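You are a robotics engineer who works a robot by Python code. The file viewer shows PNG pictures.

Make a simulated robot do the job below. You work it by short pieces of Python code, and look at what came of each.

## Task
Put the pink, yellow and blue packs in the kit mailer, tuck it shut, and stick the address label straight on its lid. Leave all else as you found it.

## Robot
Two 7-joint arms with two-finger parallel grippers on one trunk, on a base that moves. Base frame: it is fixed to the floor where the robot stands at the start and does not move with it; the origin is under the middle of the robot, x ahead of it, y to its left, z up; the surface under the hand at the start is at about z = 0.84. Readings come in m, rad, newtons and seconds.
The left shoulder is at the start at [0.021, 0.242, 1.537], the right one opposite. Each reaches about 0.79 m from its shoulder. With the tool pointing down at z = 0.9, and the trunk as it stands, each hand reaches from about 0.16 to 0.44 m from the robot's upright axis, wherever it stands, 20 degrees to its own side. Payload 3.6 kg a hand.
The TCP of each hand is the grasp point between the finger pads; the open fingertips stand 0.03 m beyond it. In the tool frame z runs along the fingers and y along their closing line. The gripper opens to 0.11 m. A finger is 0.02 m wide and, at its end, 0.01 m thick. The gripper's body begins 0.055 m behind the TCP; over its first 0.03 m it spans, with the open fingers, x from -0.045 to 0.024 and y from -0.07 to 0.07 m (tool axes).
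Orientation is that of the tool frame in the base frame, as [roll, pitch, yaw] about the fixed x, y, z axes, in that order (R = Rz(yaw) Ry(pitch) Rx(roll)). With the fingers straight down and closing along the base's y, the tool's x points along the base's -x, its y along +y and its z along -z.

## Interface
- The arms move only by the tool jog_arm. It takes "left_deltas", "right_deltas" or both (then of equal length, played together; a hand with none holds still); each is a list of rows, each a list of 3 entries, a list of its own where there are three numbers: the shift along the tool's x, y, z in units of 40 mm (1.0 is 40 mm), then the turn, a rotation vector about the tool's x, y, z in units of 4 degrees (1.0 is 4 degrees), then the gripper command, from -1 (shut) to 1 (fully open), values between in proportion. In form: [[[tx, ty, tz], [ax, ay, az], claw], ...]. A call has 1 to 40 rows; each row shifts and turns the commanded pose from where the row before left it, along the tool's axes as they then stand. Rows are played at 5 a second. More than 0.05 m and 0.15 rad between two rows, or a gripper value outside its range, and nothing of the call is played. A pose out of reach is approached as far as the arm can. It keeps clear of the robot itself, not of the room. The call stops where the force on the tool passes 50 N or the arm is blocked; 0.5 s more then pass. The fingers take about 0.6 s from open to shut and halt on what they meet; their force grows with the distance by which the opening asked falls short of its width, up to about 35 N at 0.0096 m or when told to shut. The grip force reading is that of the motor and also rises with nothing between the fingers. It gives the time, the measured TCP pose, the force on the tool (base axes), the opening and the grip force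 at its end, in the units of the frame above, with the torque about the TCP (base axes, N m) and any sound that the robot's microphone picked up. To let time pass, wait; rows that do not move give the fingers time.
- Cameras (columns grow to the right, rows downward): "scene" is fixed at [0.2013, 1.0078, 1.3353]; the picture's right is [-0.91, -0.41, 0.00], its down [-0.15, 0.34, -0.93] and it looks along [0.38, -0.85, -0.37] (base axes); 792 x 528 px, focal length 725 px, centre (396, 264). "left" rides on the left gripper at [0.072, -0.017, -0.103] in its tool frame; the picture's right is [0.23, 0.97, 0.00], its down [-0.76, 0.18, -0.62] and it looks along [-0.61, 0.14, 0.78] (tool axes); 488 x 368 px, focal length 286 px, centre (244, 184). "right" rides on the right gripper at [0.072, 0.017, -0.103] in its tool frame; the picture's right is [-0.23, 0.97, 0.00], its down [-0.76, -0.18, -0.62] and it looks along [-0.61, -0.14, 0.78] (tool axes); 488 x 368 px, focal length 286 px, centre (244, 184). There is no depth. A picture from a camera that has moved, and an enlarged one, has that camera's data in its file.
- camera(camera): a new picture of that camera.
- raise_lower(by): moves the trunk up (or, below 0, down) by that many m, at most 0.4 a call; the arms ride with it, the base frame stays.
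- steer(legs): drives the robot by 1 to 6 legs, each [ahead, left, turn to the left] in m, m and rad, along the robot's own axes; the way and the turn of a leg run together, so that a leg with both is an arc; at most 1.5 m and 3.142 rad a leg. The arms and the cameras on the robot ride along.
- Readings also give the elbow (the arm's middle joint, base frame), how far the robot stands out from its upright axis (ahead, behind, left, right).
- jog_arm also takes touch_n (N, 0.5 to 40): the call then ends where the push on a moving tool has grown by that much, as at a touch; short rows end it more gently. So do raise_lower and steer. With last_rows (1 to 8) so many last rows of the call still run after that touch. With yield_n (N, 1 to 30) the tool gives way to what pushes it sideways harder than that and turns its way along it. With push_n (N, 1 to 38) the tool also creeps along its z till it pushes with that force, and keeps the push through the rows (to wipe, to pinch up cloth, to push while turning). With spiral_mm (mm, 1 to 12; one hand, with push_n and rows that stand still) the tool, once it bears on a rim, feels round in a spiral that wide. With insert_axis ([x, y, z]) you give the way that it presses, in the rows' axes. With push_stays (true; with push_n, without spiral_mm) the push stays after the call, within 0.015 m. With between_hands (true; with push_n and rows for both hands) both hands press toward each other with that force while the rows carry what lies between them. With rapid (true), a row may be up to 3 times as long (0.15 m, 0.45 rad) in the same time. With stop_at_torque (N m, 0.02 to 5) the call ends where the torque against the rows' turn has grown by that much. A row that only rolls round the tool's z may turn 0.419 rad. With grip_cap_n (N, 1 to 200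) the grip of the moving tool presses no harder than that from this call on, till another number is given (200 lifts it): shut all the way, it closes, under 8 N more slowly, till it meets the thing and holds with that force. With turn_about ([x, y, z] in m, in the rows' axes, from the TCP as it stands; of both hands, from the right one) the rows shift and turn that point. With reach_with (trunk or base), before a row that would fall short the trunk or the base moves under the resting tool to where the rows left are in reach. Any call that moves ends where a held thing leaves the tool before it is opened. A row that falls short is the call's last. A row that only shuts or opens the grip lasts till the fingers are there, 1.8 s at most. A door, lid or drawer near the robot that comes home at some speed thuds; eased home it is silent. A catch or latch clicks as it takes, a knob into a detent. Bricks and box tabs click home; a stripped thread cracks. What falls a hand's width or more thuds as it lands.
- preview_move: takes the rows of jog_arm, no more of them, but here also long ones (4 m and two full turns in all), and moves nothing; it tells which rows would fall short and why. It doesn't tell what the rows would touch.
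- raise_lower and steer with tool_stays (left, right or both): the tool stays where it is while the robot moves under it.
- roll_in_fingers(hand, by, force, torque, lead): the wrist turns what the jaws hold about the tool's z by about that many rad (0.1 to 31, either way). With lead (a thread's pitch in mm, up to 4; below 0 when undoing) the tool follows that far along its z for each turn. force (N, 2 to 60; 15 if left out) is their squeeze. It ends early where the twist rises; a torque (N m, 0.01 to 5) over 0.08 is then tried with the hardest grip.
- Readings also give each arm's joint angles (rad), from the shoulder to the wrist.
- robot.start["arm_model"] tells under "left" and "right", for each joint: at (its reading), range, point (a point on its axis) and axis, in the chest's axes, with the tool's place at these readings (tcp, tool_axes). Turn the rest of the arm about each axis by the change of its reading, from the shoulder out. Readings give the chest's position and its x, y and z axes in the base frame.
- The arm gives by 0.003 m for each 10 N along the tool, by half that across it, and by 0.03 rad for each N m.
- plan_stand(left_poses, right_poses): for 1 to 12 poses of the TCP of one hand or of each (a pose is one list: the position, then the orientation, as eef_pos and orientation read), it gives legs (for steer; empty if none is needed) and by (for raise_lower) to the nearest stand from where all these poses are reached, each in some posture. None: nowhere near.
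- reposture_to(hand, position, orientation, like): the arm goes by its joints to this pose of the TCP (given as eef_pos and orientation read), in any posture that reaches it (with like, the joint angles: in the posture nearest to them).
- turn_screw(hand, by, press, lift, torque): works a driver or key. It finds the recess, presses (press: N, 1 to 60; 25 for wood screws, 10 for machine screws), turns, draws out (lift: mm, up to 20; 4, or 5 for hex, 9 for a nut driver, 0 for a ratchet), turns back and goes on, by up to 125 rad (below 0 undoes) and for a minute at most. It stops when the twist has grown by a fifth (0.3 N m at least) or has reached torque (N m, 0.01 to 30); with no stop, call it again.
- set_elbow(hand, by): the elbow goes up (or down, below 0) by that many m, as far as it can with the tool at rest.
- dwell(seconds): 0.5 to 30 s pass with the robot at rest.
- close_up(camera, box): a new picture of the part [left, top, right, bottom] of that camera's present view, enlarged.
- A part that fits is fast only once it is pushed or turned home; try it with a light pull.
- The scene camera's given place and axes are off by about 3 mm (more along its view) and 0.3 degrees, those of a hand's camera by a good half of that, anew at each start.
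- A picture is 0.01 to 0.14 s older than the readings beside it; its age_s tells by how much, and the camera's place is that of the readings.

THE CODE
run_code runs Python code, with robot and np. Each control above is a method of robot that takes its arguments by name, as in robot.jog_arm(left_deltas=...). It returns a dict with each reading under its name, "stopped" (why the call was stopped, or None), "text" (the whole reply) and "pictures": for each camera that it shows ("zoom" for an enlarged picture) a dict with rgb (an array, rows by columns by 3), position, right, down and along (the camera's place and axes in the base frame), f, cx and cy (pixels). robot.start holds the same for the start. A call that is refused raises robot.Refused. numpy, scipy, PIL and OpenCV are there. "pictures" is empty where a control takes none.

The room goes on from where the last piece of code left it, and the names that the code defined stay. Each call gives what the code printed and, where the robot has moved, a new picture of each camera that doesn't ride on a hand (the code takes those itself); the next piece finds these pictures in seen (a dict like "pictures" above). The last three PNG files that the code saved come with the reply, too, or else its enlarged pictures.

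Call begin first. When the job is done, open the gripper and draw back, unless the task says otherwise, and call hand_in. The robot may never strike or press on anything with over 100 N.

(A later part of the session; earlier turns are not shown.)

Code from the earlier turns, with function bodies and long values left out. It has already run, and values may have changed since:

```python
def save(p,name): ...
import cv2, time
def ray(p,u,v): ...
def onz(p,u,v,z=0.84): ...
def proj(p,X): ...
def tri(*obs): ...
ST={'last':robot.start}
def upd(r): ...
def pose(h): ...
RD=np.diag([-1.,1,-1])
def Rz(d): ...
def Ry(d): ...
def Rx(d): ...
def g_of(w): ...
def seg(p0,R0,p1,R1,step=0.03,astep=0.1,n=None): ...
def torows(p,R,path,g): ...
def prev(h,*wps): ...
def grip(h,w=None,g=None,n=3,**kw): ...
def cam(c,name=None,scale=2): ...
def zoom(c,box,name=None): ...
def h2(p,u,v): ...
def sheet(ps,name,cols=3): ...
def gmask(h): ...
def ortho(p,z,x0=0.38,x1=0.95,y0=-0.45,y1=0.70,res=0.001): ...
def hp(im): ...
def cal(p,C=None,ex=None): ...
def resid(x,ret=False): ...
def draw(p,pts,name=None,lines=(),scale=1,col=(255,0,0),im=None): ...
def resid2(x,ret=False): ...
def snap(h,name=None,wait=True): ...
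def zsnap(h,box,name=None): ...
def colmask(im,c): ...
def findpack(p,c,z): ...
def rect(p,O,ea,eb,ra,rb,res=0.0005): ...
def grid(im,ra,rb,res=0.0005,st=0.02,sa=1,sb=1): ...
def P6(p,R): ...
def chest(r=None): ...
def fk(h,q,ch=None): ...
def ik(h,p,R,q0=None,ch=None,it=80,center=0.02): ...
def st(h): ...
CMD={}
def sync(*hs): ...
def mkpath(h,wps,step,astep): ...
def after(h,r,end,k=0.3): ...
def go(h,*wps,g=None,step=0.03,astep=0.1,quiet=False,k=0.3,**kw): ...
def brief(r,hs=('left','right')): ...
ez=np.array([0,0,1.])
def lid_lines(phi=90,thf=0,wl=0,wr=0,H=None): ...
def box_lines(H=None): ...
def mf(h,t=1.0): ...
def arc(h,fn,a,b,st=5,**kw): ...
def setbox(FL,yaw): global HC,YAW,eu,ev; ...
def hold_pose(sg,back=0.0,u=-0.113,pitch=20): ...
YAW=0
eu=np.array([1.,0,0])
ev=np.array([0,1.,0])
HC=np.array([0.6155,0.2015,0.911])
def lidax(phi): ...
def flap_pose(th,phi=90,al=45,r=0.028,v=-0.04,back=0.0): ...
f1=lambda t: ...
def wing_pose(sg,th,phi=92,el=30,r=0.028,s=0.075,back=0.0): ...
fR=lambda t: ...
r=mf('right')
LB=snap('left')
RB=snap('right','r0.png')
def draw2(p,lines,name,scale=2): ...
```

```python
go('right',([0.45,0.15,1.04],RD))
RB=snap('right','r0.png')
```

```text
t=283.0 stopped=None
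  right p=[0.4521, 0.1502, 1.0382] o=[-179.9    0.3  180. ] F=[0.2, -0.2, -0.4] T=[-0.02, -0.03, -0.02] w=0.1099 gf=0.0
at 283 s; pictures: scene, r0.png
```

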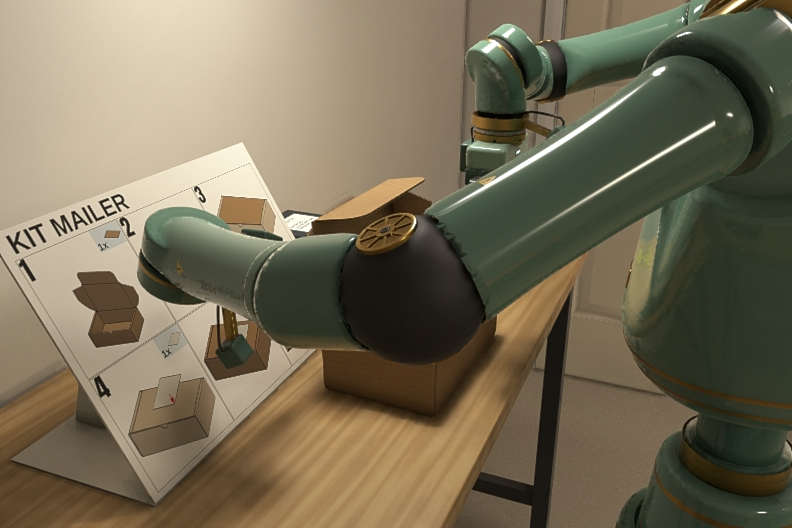

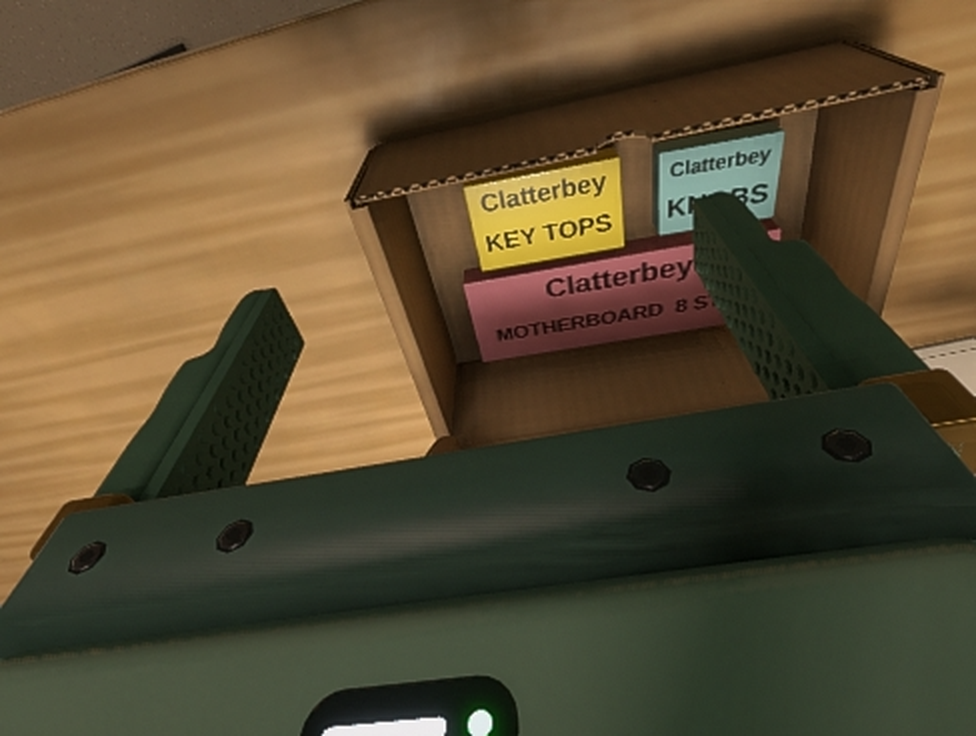

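```python
def boxfrom(p,FR,FL,sc=2):
    a=onz(p,FR[0]/sc,FR[1]/sc,0.911);b=onz(p,FL[0]/sc,FL[1]/sc,0.911); yaw=np.degrees(np.arctan2(*(b-a)[[1,0]]))-90
    m=(a+b)/2; setbox(m+Rz(yaw)@[0,0.1165,0],yaw); print('width',np.linalg.norm(a-b).round(4),'yaw',yaw.round(2),'HC',HC)
boxfrom(RB,(345,199),(944,74))
def fw_pose(sg,back=0.0,tilt=45,v=0.052):
    R=Rz(YAW-90*sg)@Ry(-tilt)@RD; tip=HC-0.1478*eu+sg*v*ev-0.022*ez
    return tip-(0.03+back)*R[:,2],R
p,R=fw_pose(-1,0.07)
go('right',([0.47,0.05,1.02],R),(p,R),g=g_of(0.025))
go('right',fw_pose(-1),step=0.01,touch_n=3)
RB=snap('right');draw2(RB,lid_lines(93,80,0,89)+box_lines(),'r.png');
prev('left',*[wing_pose(1,t,93,el=26,s=0.072) for t in (0,14,28,42,56,70,84,98,112,126,133)])
```

```text
width 0.2331 yaw -1.45 HC [0.6086 0.2004 0.911 ]
t=287.9 stopped=None
  right p=[0.4554, 0.0796, 0.9564] o=[179.7  45.1 -91.8] F=[0.0, 0.4, 0.1] T=[0.0, 0.01, -0.01] w=0.0249 gf=0.0
t=291.1 stopped=None
  right p=[0.4592, 0.1304, 0.9092] o=[179.9  44.8 -91.7] F=[0.1, -0.3, 0.8] T=[0.01, 0.03, -0.03] w=0.0249 gf=0.0
left hand would fall short: row 10 (row 10: the arm would meet the robot's body; short by 0.003 m and 0.052 rad; another posture of the arm reaches the last pose; with reach_with the robot looks for a place from which the rows are in reach)
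at 292 s; pictures: scene, r.png
```

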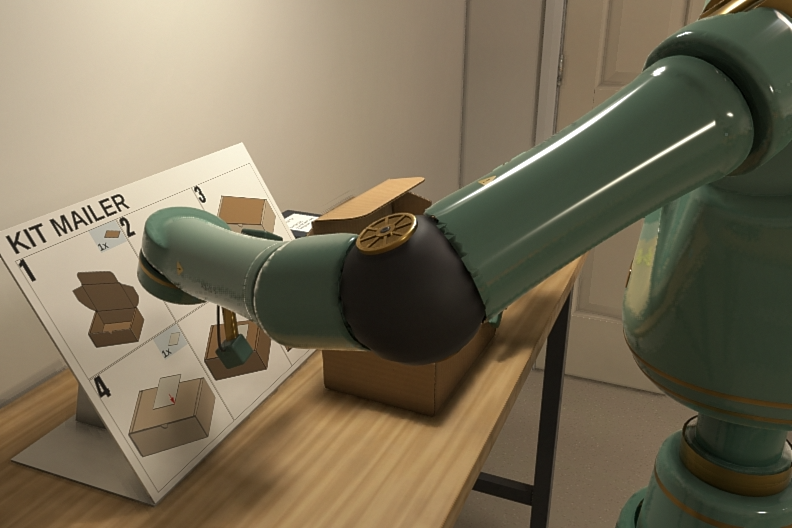

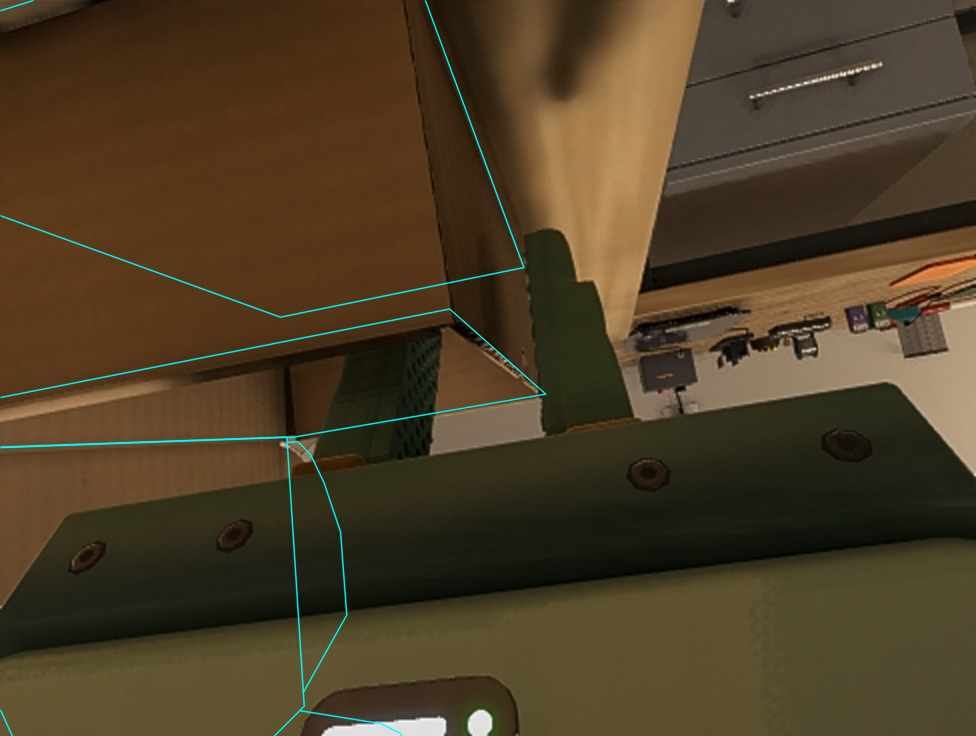

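```python
grip('right',w=0.006,n=4,grip_cap_n=200)
grip('right',w=0.0,n=4)
HC=np.array([0.6155,0.2015,0.911]); YAW=0; eu=np.array([1.,0,0]); ev=np.array([0,1.,0])
go('right',fw_pose(-1),step=0.002,k=0); r=mf('right'); print(r['left_mean force'],r['left_elbow'])
fL=lambda t:wing_pose(1,t,93,el=30-4*min(1,t/60),s=0.075-0.003*min(1,t/60))
prev('left',*[fL(t) for t in (0,14,28,42,56,70,84,98,112,126,133)])
r=upd(robot.set_elbow(hand='left',by=0.1)); brief(r); print(r['left_elbow'])
prev('left',*[fL(t) for t in (0,14,28,42,56,70,84,98,112,126,133)])
LB=snap('left');draw2(LB,lid_lines(93,80,0,89)+box_lines(),'l.png');
```

```text
t=292.8 stopped=None
  right p=[0.4594, 0.1313, 0.9105] o=[179.8  44.9 -91.7] F=[-0.4, -0.1, 0.3] T=[-0.01, -0.01, -0.01] w=0.0061 gf=0.2
  | left_mean force: [0.25, -0.06, -0.21]
  | right_mean force: [-0.05, 0.0, 0.1]
t=294.0 stopped=None
  right p=[0.459, 0.1312, 0.9104] o=[180.   44.7 -91.4] F=[-1.1, -0.5, 0.6] T=[0.21, -0.08, 0.02] w=0.0027 gf=35.4
  | left_mean force: [0.13, -0.2, 0.06]
  | right_mean force: [-0.54, 0.27, 0.87]
t=295.5 stopped=None
  right p=[0.4684, 0.1282, 0.9102] o=[179.9  44.9 -89.8] F=[-1.3, -0.7, -1.6] T=[-0.01, 0.01, 0.17] w=0.0027 gf=35.1
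  meanF [-1.2, -0.71, -1.6] T [-0.02, 0.02, 0.1] w 0.0027 34.9
[1.33, 0.73, -0.11] [0.3594, 0.626, 1.1514]
every row is in reach
t=297.5 stopped=None
  left p=[0.6213, 0.362, 0.9997] o=[-174.4   60.    95. ] F=[0.4, -0.4, -0.1] T=[0.04, -0.05, 0.02] w=0.0046 gf=0.9
  right p=[0.4687, 0.1287, 0.9104] o=[179.9  44.9 -89.8] F=[-0.8, 0.2, -1.7] T=[-0.02, 0.05, 0.18] w=0.0027 gf=34.7
  | left hand out of reach, approached as far as the arm can: row 1
[0.372, 0.6336, 1.1864]
every row is in reach
at 298 s; pictures: scene, l.png
```

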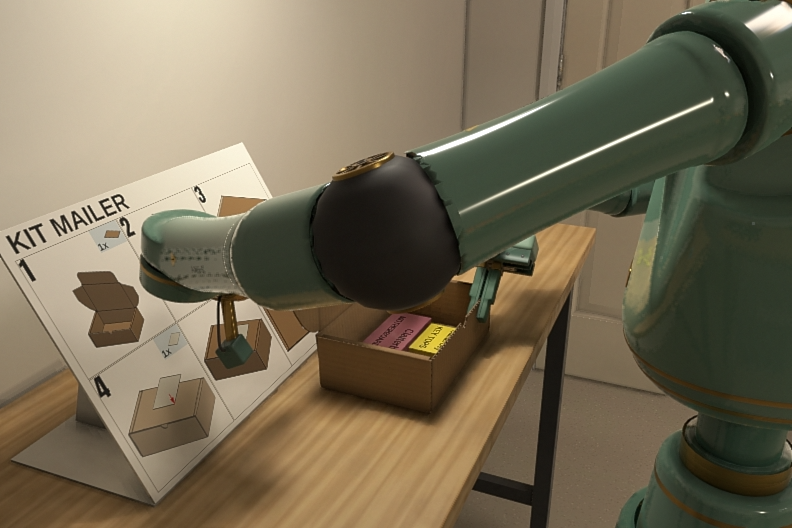

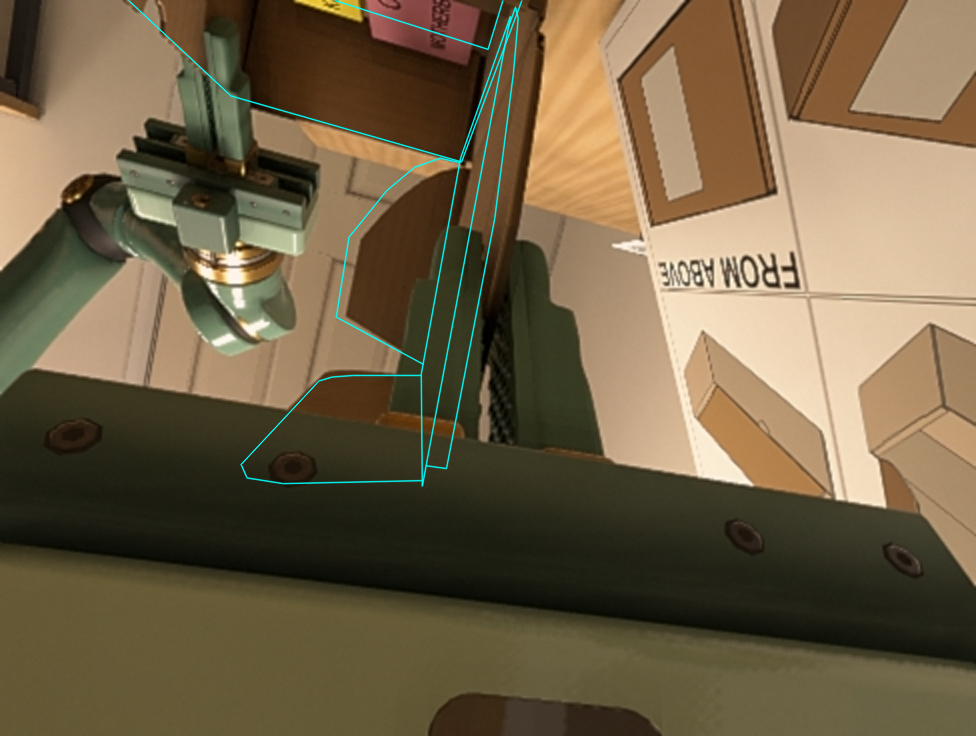

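```python
p,R=CMD['right']; go('right',(p+[-0.002,0,-0.002],R),step=0.002,k=0); mf('right')
LB=snap('left');draw2(LB,lid_lines(93,80,0,89)+box_lines(),'l0.png');
arc('left',fL,0,90,touch_n=10); r=mf('left'); print(r['left_elbow'],r['right_mean force'])
arc('left',fL,90,130,touch_n=10); r=mf('left'); print(r['left_elbow'],r['right_mean force'])
RB=snap('right');draw2(RB,lid_lines(93,80,125,89)+box_lines(),'r.png');
```

```text
t=298.6 stopped=None
  right p=[0.4683, 0.1294, 0.9094] o=[-179.6   44.9  -89.8] F=[0.3, -2.2, 2.2] T=[-0.05, -0.03, 0.09] w=0.0027 gf=35.0
  meanF [1.1, -0.11, 1.72] T [-0.09, -0.05, 0.03] w 0.0027 34.7
t=304.8 stopped=None
  left p=[0.5663, 0.3078, 0.9981] o=[-179.4   61.  -179.9] F=[-0.5, 1.4, 0.3] T=[-0.01, 0.01, 0.02] w=0.0047 gf=0.9
  meanF [0.18, 1.46, -0.23] T [0.0, 0.01, 0.01] w 0.0046 0.6
[0.4338, 0.5733, 1.2122] [-0.24, -0.79, 0.94]
t=308.0 stopped=None
  left p=[0.5791, 0.2729, 0.9976] o=[ 175.8   61.8 -143.9] F=[0.8, 1.3, -0.1] T=[-0.03, -0.03, -0.07] w=0.0048 gf=2.3
  meanF [0.58, 1.11, -1.12] T [0.0, -0.01, -0.04] w 0.0049 2.3
[0.4808, 0.4167, 1.2188] [-0.79, -0.83, 1.13]
at 309 s; pictures: scene, l0.png, r.png
```

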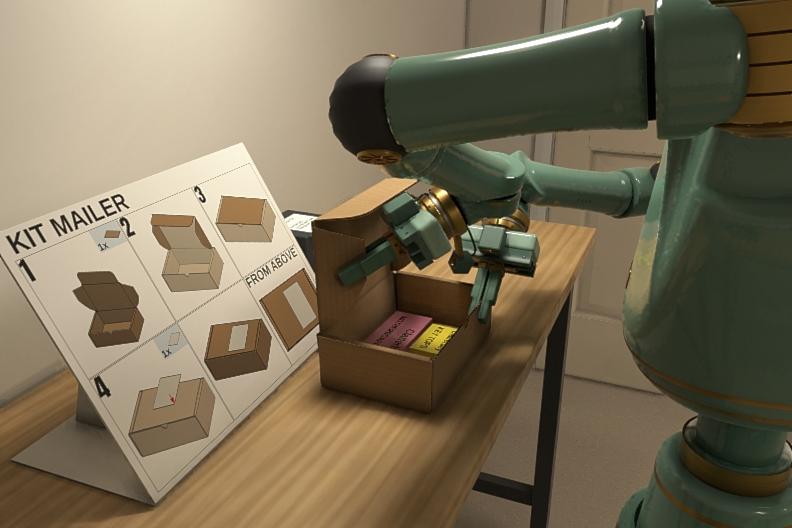

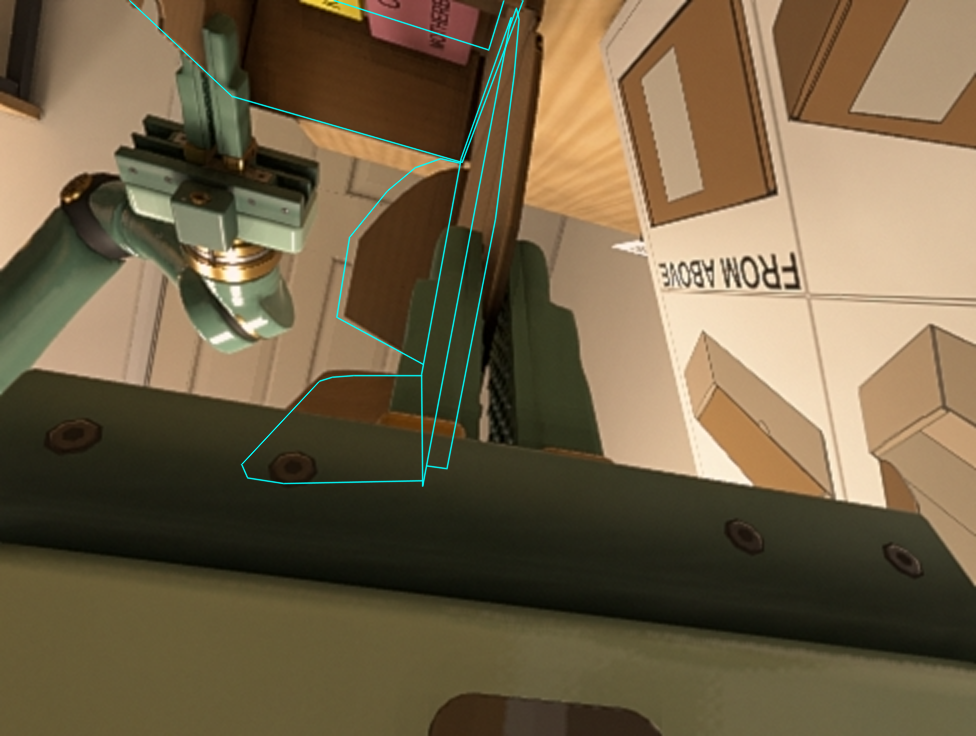

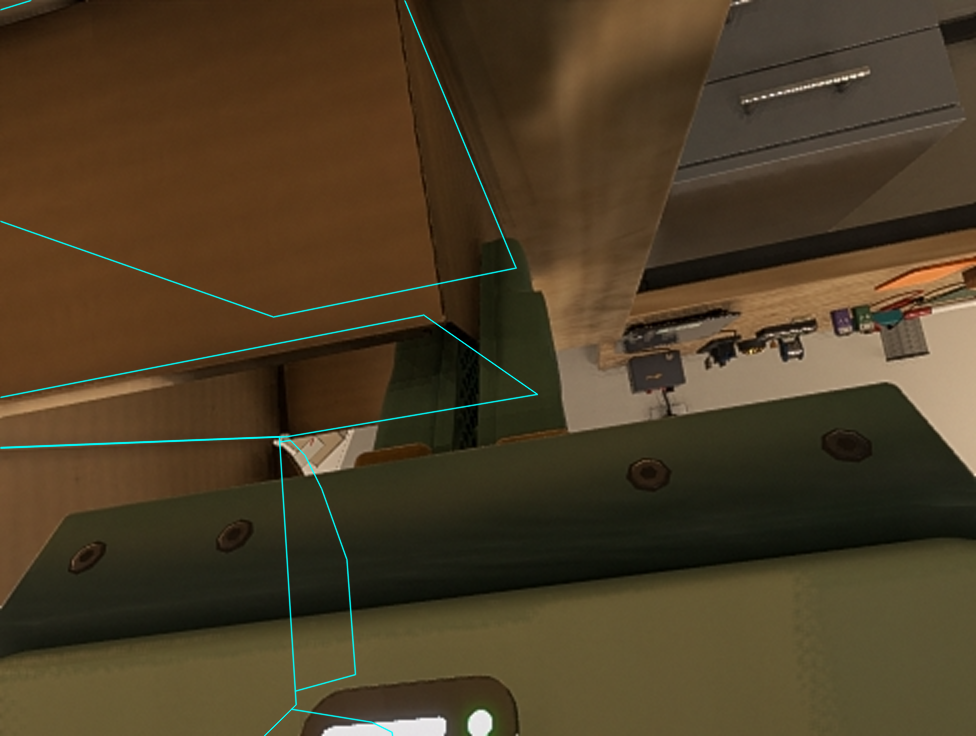

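```python
grip('left',w=0.016,n=3)
go('left',fL(120),fL(110),fL(100),fL(92),g=g_of(0.03),step=0.005,astep=0.06,quiet=True); mf('left')
go('left',wing_pose(1,92,93,el=26,s=0.072,back=0.06),step=0.01,quiet=True)
grip('right',w=0.025,n=4)
go('right',fw_pose(-1,0.07),step=0.015,quiet=True)
go('right',([0.47,-0.05,1.02],CMD['right'][1]),quiet=True)
go('left',([0.49,0.30,1.02],Ry(-35)@RD),g=1)
LB=snap('left','l0.png')
go('left',([0.47,0.22,1.04],Ry(-15)@RD),g=1)
LC=snap('left','l1.png')
```

```text
t=310.4 stopped=None
  left p=[0.5794, 0.273, 0.9974] o=[ 176.    61.7 -143.8] F=[0.0, 1.2, 0.0] T=[-0.02, 0.01, 0.01] w=0.0160 gf=1.1
  | left_mean force: [-0.53, 0.83, 0.3]
  | right_mean force: [-0.54, -0.79, 0.89]
  meanF [-0.01, 0.2, -0.03] T [-0.05, 0.01, -0.03] w 0.0299 0.0
t=318.0 stopped=None
  right p=[0.4653, 0.1294, 0.9091] o=[-179.9   44.9  -90.1] F=[0.1, 0.3, -0.5] T=[-0.01, 0.01, 0.0] w=0.0245 gf=0.0
  | left_mean force: [0.1, -0.19, 0.02]
  | right_mean force: [-0.28, 0.22, 0.54]
t=322.4 stopped=None
  left p=[0.4904, 0.3004, 1.0187] o=[179.9  34.9 179.5] F=[0.6, 0.4, 0.1] T=[0.01, 0.02, -0.01] w=0.1100 gf=0.1
t=324.1 stopped=None
  left p=[0.4689, 0.2201, 1.0379] o=[-179.7   15.  -179.7] F=[-0.2, -0.1, -0.5] T=[0.04, -0.02, 0.03] w=0.1100 gf=0.1
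at 325 s; pictures: scene, l0.png, l1.png
```

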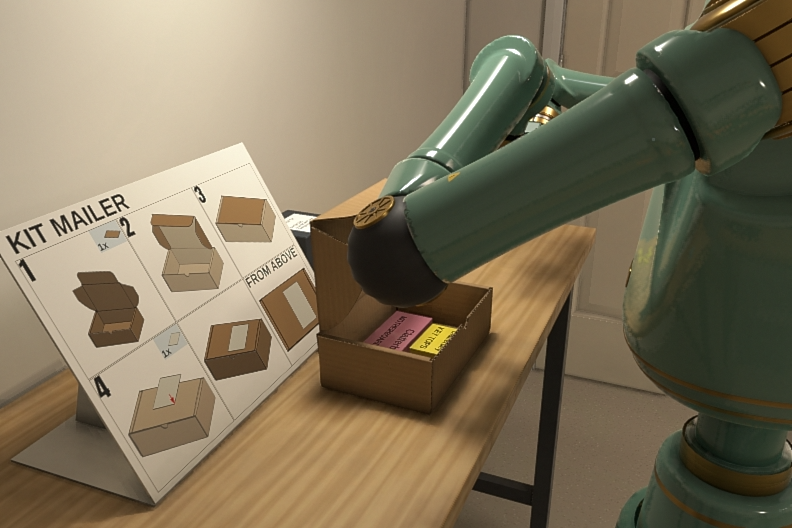

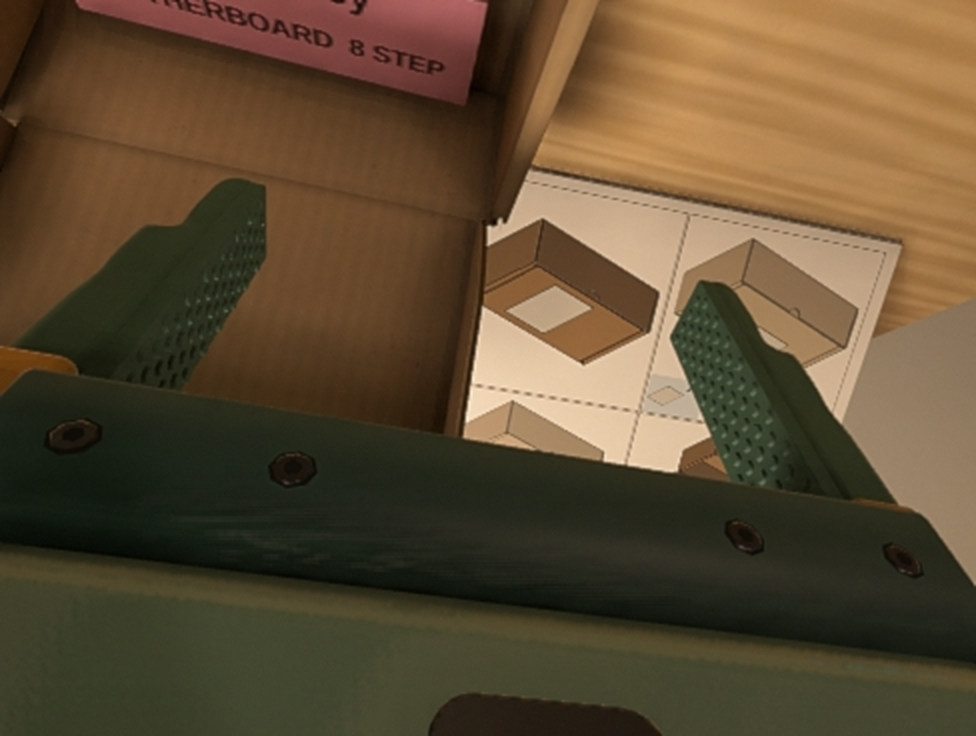

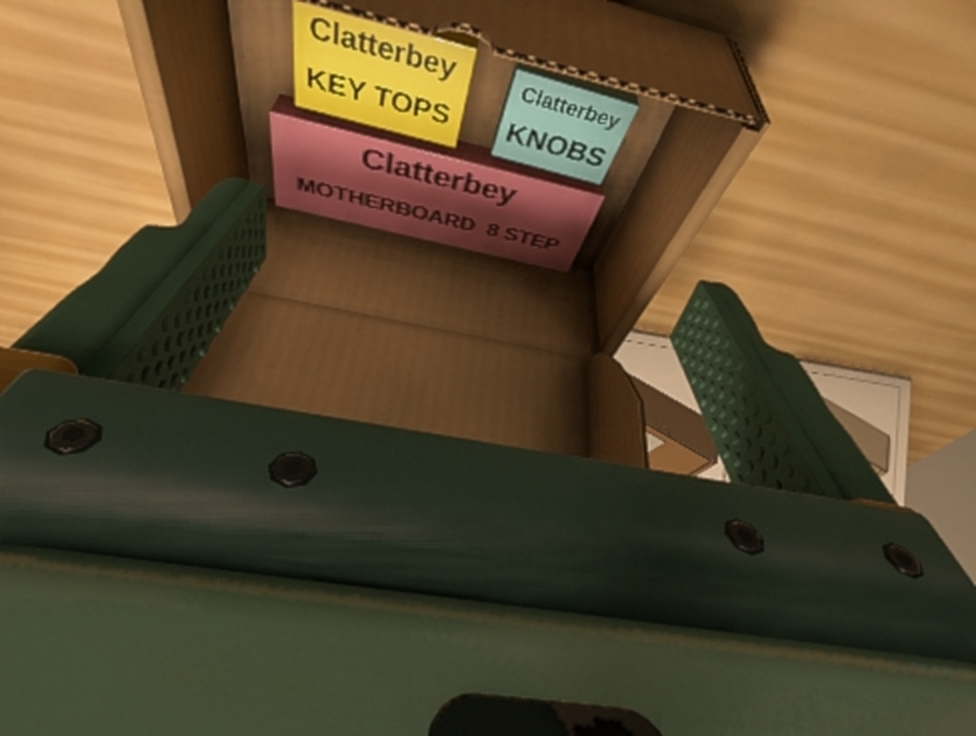

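```python
go('left',([0.44,0.22,1.13],Ry(-20)@RD),g=1)
LC=snap('left','l1.png')
ZL=zsnap('left',[120,30,360,210],'z2.png')
ZI=zsnap('scene',[235,235,345,365],'z1.png')
```

```text
t=325.3 stopped=None
  left p=[0.452, 0.2205, 1.0824] o=[-180.    17.9 -179.9] F=[1.0, -0.7, 1.3] T=[-0.01, -0.01, -0.02] w=0.1100 gf=0.0
  | left hand out of reach, approached as far as the arm can: row 3 (row 3: joint 5, 6 at its end (1 is at the shoulder); short by 0.025 m and 0.017 rad)
at 326 s; pictures: scene, l1.png, z2.png, z1.png
```

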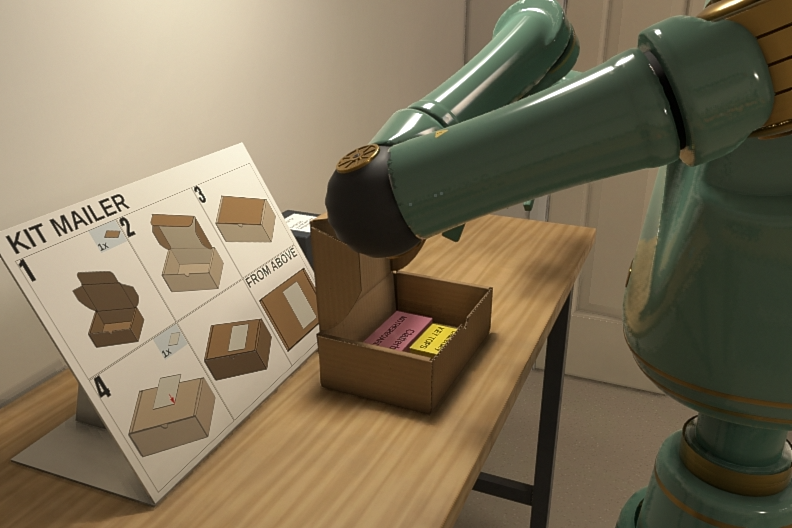

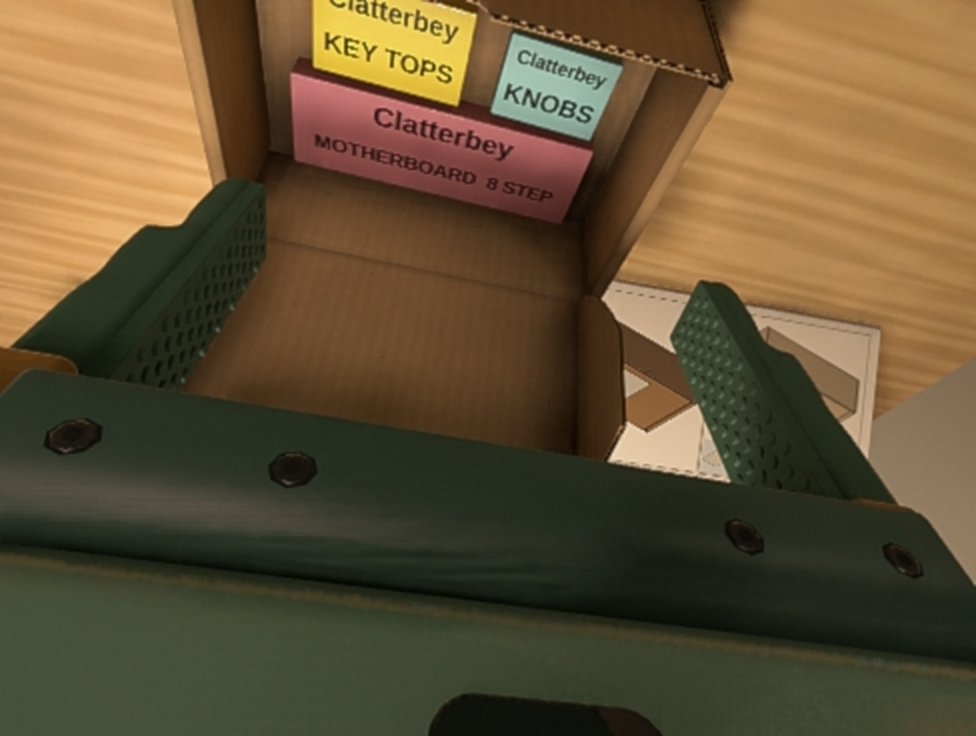

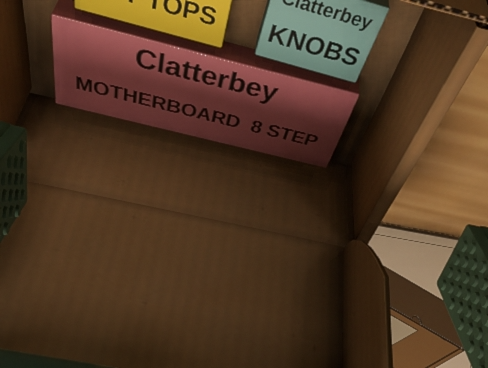

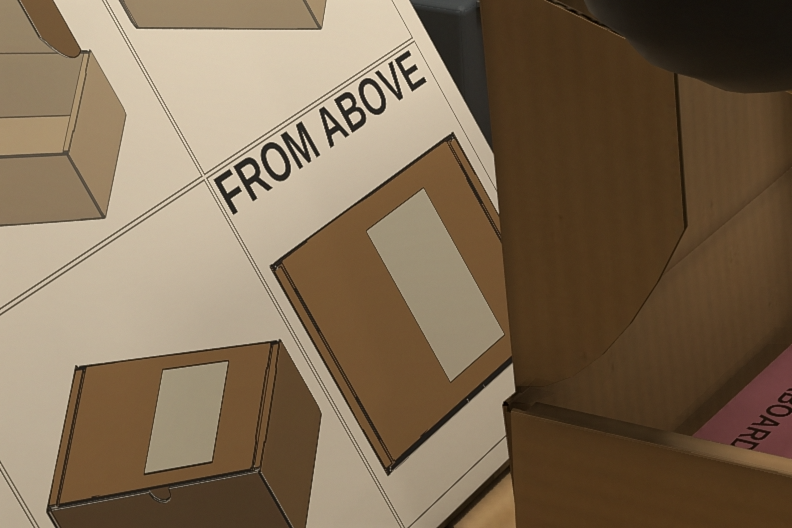

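```python
A=onz(LC,732/2,82/2,0.912);B=onz(LC,598/2,298/2,0.912);C=onz(LC,172/2,0,0.912);D=onz(LC,213/2,188/2,0.912);E=onz(LC,490/2,10/2,0.912)
print(A,B,C,D,E,np.degrees(np.arctan2(*(B-A)[[1,0]])),np.degrees(np.arctan2(*(D-C)[[1,0]])),np.degrees(np.arctan2(*(A-E)[[1,0]]))-90)
print('wing low',tri(h2(LC,621,335),(ZI,686,226)),'wing tip',tri(h2(LC,625,425),(ZI,678,72)))
Hm=cv2.getPerspectiveTransform(np.float32([(343,29),(407,94),(381,199),(313,172)]),np.float32([(0,-116.5),(0,116.5),(150,116.5),(150,-116.5)]))
print(cv2.perspectiveTransform(np.float32([[(366,69),(387,86),(360,177),(337,166)]]),Hm))
Hm=cv2.getPerspectiveTransform(np.float32([(367,232),(424,188),(504,335),(451,382)]),np.float32([(110,76),(110,0),(0,0),(0,76)]))
print(cv2.perspectiveTransform(np.float32([[(272,267),(453,133),(390,474)]]),Hm))
```

```text
[0.466  0.3201 0.912 ] [0.6128 0.3176 0.912 ] [0.4926 0.0863 0.912 ] [0.5898 0.086  0.912 ] [0.464  0.2132 0.912 ] -1.0024793915603685 -0.16135045403535778 -1.1043734082924175
wing low (array([0.5641, 0.3079, 0.9794]), [array([ 0. , -0.1]), array([-0.2, -0.3])]) wing tip (array([0.5661, 0.3079, 1.0284]), [array([ 0.3, -1.1]), array([-1.6, -3.1])])
[[[ 15.0726 -37.7129]
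  [ 12.2411  37.6559]
  [133.2748  19.2268]
  [132.7048 -58.0609]]]
[[[128.2122 175.002 ]
  [126.9933 -58.0047]
  [-18.4843 177.2024]]]
at 326 s; pictures: none, as the robot has not moved
```

```python
go('left',([0.46,0.42,1.06],RD),quiet=True)
r=upd(robot.raise_lower(by=0.07)); sync(); brief(r); print(r['chest position'])
go('right',([0.48,0.0,1.07],Ry(-20)@RD),([0.49,0.085,1.04],Ry(-25)@RD),g=1)
RB=snap('right','r0.png')
ZR=zsnap('right',[160,60,330,230],'z1.png')
ZS=zsnap('scene',[290,160,510,420],'z2.png')
```

```text
t=326.5 stopped=None
  left p=[0.452, 0.2317, 1.0794] o=[-179.6   17.  -179.9] F=[-0.2, -0.5, 1.2] T=[-0.02, 0.02, 0.02] w=0.1100 gf=0.0
  | left hand out of reach, approached as far as the arm can: row 1 (row 1: joint 5, 6 at its end (1 is at the shoulder); short by 0.018 m and 0.035 rad)
t=327.9 stopped=None
  left p=[0.4554, 0.2295, 1.1489] o=[-179.6   17.1 -179.8] F=[-0.1, -0.4, -0.3] T=[-0.01, 0.01, -0.01] w=0.1100 gf=0.2
  right p=[0.4702, -0.0499, 1.0904] o=[-180.    44.9  -90.1] F=[-0.1, 0.2, -0.4] T=[0.0, 0.01, 0.03] w=0.0245 gf=0.0
[0.1392, 0.1687, 1.351]
t=332.6 stopped=None
  right p=[0.4909, 0.0854, 1.0405] o=[ 179.9   24.9 -179.9] F=[0.0, -0.6, -0.1] T=[-0.02, 0.02, -0.02] w=0.1101 gf=0.1
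at 333 s; pictures: scene, r0.png, z1.png, z2.png
```

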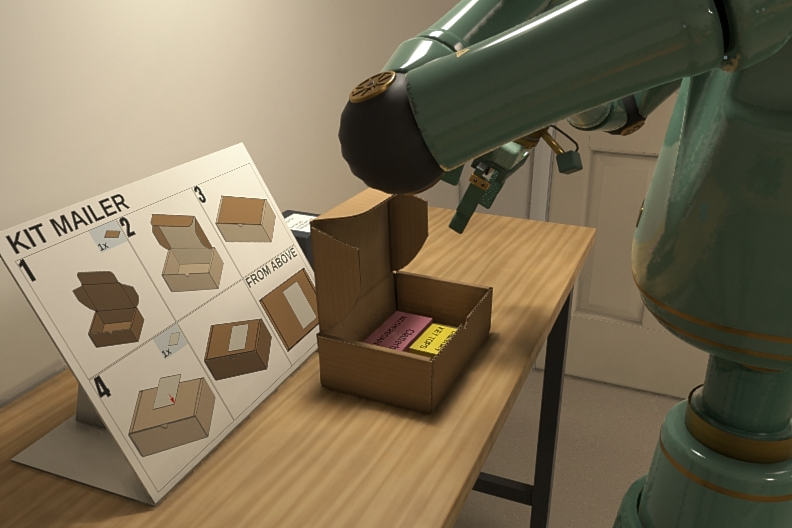

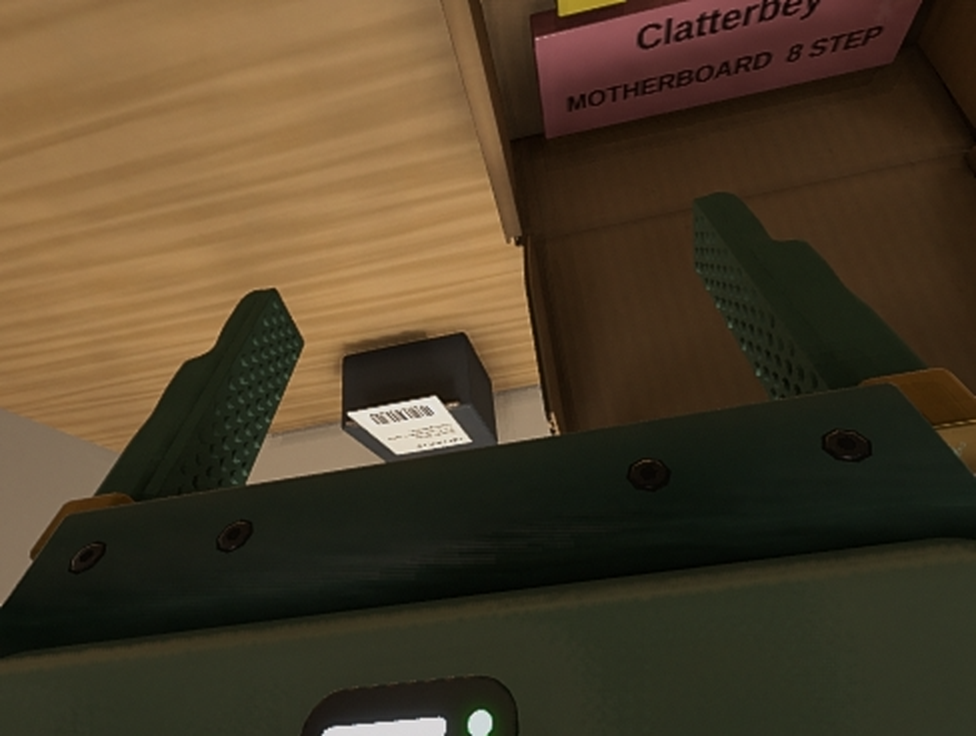

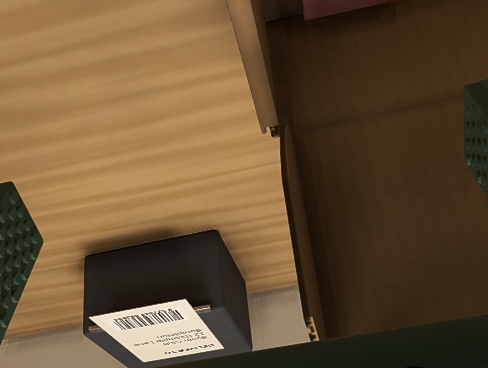

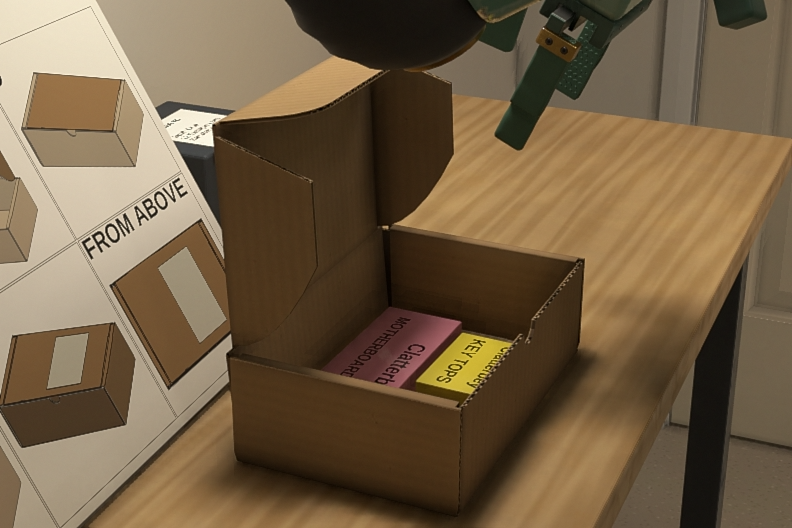

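```python
print('R wing low',tri((ZR,290,233),(ZS,453,152)),'tip',tri((ZR,308,317),(ZS,451,83)))
print('R wall inner',[onz(ZR,u,v,0.912) for u,v in[(251,0),(276,125)]],'outer',[onz(ZR,u,v,0.912) for u,v in[(226,0),(262,132)]])
go('right',([0.48,-0.05,1.10],RD),quiet=True)
print(ST['last']['left_joint angles'],ST['last']['left_elbow'])
r=upd(robot.set_elbow(hand='left',by=0.12)); brief(r,('left',)); print(r['left_joint angles'],r['left_elbow']); sync('left')
prev('left',([0.45,0.24,1.08],Ry(-25)@RD),([0.44,0.40,1.05],Ry(-15)@RD))
```

```text
R wing low (array([0.5684, 0.0936, 0.9868]), [array([ -0.9, -23. ]), array([ -4.4, -10.7])]) tip (array([0.5668, 0.0942, 1.0296]), [array([0. , 2.1]), array([0.2, 0.9])])
R wall inner [array([0.5397, 0.0932, 0.912 ]), array([0.6122, 0.0913, 0.912 ])] outer [array([0.5371, 0.0843, 0.912 ]), array([0.6151, 0.0841, 0.912 ])]
[1.107, 0.363, -1.187, 2.306, 2.861, 2.836, -2.759] [0.4326, 0.495, 1.2135]
t=335.0 stopped=None
  left p=[0.4547, 0.2299, 1.1502] o=[-179.5   17.2 -179.8] F=[0.2, 0.3, -0.4] T=[-0.01, 0.0, 0.0] w=0.1100 gf=0.0
  | left hand out of reach, approached as far as the arm can: row 1
[1.107, 0.363, -1.187, 2.306, 2.861, 2.836, -2.759] [0.4326, 0.495, 1.2135]
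left hand would fall short: row 4 (row 4: joint 5, 7 at its end (1 is at the shoulder); short by 0.018 m and 0.017 rad; another posture of the arm reaches the last pose; with reach_with the robot looks for a place from which the rows are in reach)
at 335 s; pictures: scene
```

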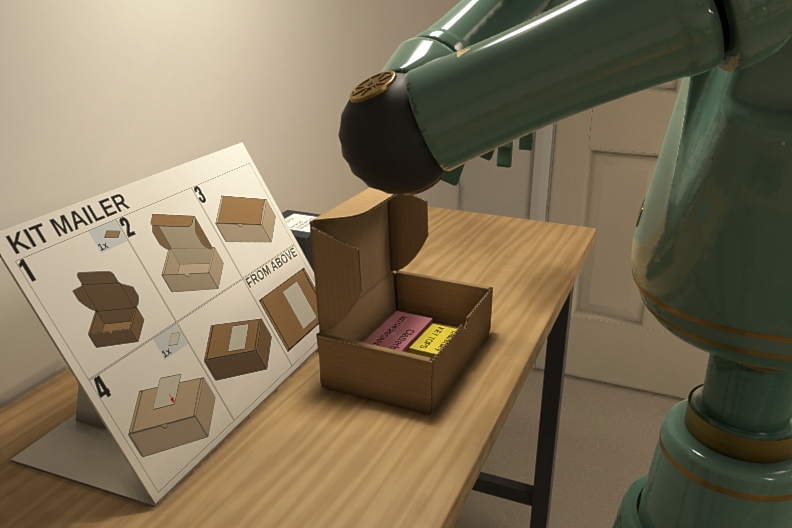

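```python
r=upd(robot.raise_lower(by=0.22)); sync(); brief(r); print(r['chest position'])
tp=[0.44,0.46,1.27]; tR=Ry(-10)@RD
q,e,m,pts=ik('left',tp,tR,[1.2,1.0,-1.3,1.9,1.9,-1.9,1.5]); print(q,e,m,pts[3])
r=upd(robot.reposture_to(hand='left',position=tp,orientation=P6([0,0,0],tR)[3:],like=[float(x) for x in q])); sync(); brief(r); print(r['left_joint angles'],r['right_joint angles'])
r=upd(robot.raise_lower(by=-0.22)); sync(); brief(r); print(r['chest position'])
```

```text
t=338.2 stopped=None
  left p=[0.4548, 0.2325, 1.3701] o=[-179.6   16.9 -179.9] F=[0.2, -0.1, 0.8] T=[0.01, -0.04, 0.04] w=0.1100 gf=0.1
  right p=[0.479, -0.0508, 1.3202] o=[ 179.8   -0.1 -179.8] F=[-0.3, -0.2, -0.2] T=[-0.02, -0.01, 0.01] w=0.1101 gf=0.1
[0.1255, 0.1693, 1.5703]
[ 0.9099  1.2609 -1.2916  2.3412  1.5189 -1.6416  1.5994] 5.889575731839277e-16 0.17208188072374675 [0.2495 0.6986 1.502 ]
t=343.5 stopped=None
  left p=[0.4398, 0.4605, 1.2703] o=[-179.7    9.8  179.9] F=[0.3, -0.4, -0.2] T=[0.03, -0.03, -0.01] w=0.1100 gf=0.0
  right p=[0.4802, -0.0507, 1.3206] o=[ 179.8   -0.1 -179.8] F=[0.9, -0.5, 0.3] T=[-0.01, 0.01, -0.02] w=0.1101 gf=0.0
[0.904, 1.262, -1.297, 2.335, 1.508, -1.628, 1.59] [1.335, 0.935, -1.511, 2.131, 1.97, -1.855, 1.773]
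t=346.7 stopped=None
  left p=[0.4389, 0.4606, 1.0511] o=[-179.9    9.9  179.9] F=[0.9, -0.3, -0.1] T=[0.01, -0.01, 0.0] w=0.1100 gf=0.1
  right p=[0.4788, -0.0512, 1.101] o=[ 179.9    0.1 -179.8] F=[0.1, -0.1, 0.5] T=[-0.01, -0.01, 0.0] w=0.1101 gf=0.0
[0.1391, 0.1699, 1.3506]
at 347 s; pictures: scene
```

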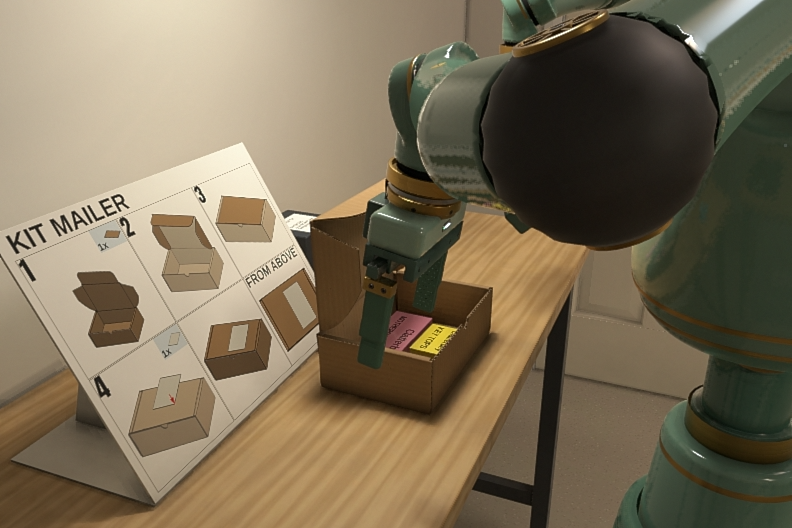

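```python
go('left',([0.44,0.215,1.02],RD),g=1)
LB=snap('left','l.png')
def A_pose(phi,s=0.115,v=-0.055,off=0.0,tilt=45):
    a,ni=lidax(phi); R=Rz(YAW+90)@Ry(-tilt)@RD
    K=HC+s*a-(0.002+off)*ni+v*ev+0.001*ez
    tip=K+0.009*eu-0.01*R[:,0]
    return tip-0.03*R[:,2],R
p,R=A_pose(93,off=0.025); print(p)
prev('right',([0.58,-0.06,1.12],R),(p-0.08*R[:,2],R),(p,R),*[A_pose(t) for t in (93,70,50,30,15,0)])
```

```text
t=348.9 stopped=None
  left p=[0.4416, 0.2141, 1.0193] o=[ 179.5    0.2 -179.7] F=[0.1, -0.2, -0.5] T=[-0.01, 0.02, 0.04] w=0.1100 gf=0.1
[0.6575 0.1324 1.0537]
every row is in reach
at 349 s; pictures: scene, l.png
```

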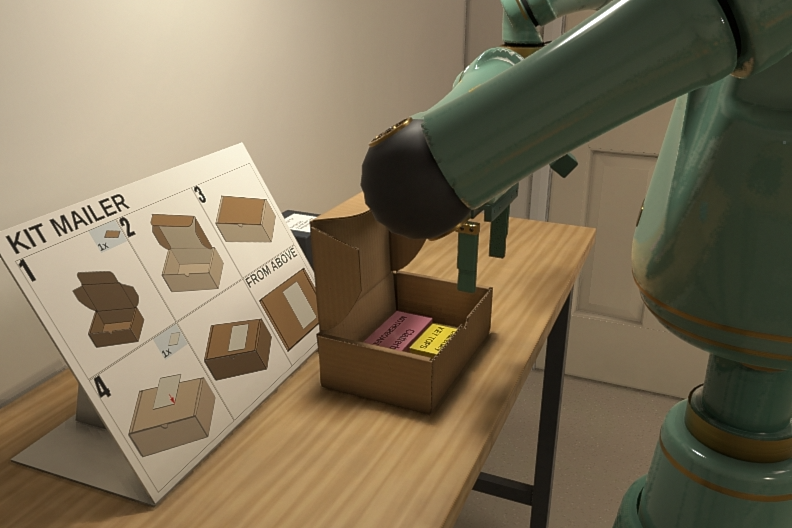

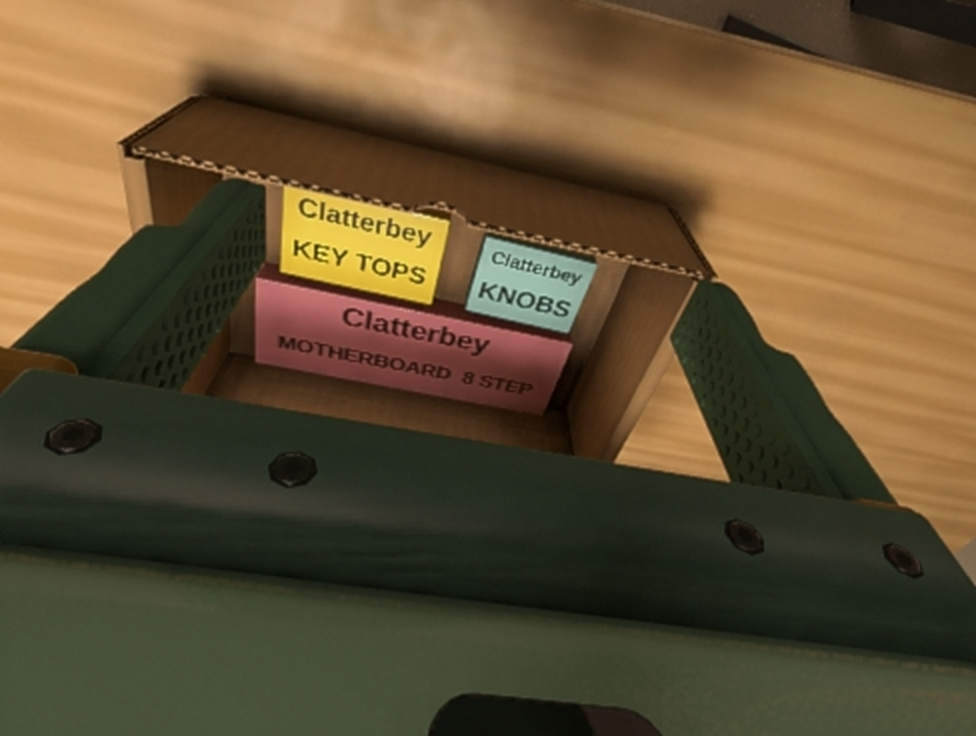

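```python
print(tri(h2(LB,119,143),(ZS,585,260)),tri(h2(LB,717,277),(ZS,459,406)),tri(h2(LB,669,205),(ZS,458,514)),tri(h2(LB,194,97),(ZS,578,345)))
boxfrom(LB,(119,143),(717,277))
def B_pose(u,z,pitch=12,v=0.01):
    R=Rz(YAW)@Ry(-pitch)@RD
    K=HC+u*eu+z*ez+v*ev     # leading edge of the fingertips
    tip=K+0.01*R[:,0]
    return tip-0.03*R[:,2],R
go('left',B_pose(-0.158,0.03),B_pose(-0.156,-0.035),g=g_of(0.08),step=0.015)
go('left',B_pose(-0.1505,-0.035),step=0.002)
r=upd(robot.set_elbow(hand='left',by=0.08)); print(r['left_elbow'],r['left_joint angles'])
p,R=A_pose(93,off=0.025)
go('right',([0.58,-0.06,1.12],R),(p-0.08*R[:,2],R),g=g_of(0.001))
go('right',(p,R),step=0.01,touch_n=3)
LB=snap('left');draw2(LB,lid_lines(93,80,90,90)+box_lines(),'l.png');
RB=snap('right');draw2(RB,lid_lines(93,80,90,90)+box_lines(),'r.png');
```

```text
(array([0.4654, 0.0863, 0.9102]), [array([0.1, 1.5]), array([1.3, 0.6])]) (array([0.4667, 0.3203, 0.913 ]), [array([-0.6,  2.6]), array([3.3, 2.1])]) (array([0.4668, 0.3186, 0.8396]), [array([-0.4,  1.9]), array([2.9, 1.5])]) (array([0.4667, 0.0866, 0.8427]), [array([0.1, 1.6]), array([1.7, 0.7])])
width 0.2338 yaw -0.31 HC [0.614 0.203 0.911]
t=351.5 stopped=None
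  left p=[0.4456, 0.2122, 0.8998] o=[179.6  12.1 179.5] F=[0.6, 0.1, -0.4] T=[0.01, 0.02, 0.0] w=0.0801 gf=0.1
t=352.6 stopped=None
  left p=[0.4481, 0.2143, 0.9009] o=[179.7  12.  179.6] F=[-0.3, 0.2, 0.4] T=[0.02, -0.02, 0.01] w=0.0801 gf=0.2
[0.4266, 0.4816, 1.2012] [1.129, 0.318, -1.953, 1.833, 1.175, -1.503, 2.222]
t=359.1 stopped=None
  right p=[0.6556, 0.0772, 1.1083] o=[179.5  45.  -91. ] F=[-0.4, 0.1, -0.1] T=[0.0, 0.03, -0.02] w=0.0001 gf=27.4
t=362.7 stopped=None
  right p=[0.6565, 0.1335, 1.0531] o=[179.5  45.  -91. ] F=[0.4, -0.2, -1.1] T=[-0.01, 0.01, 0.03] w=0.0001 gf=27.8
at 364 s; pictures: scene, l.png, r.png
```

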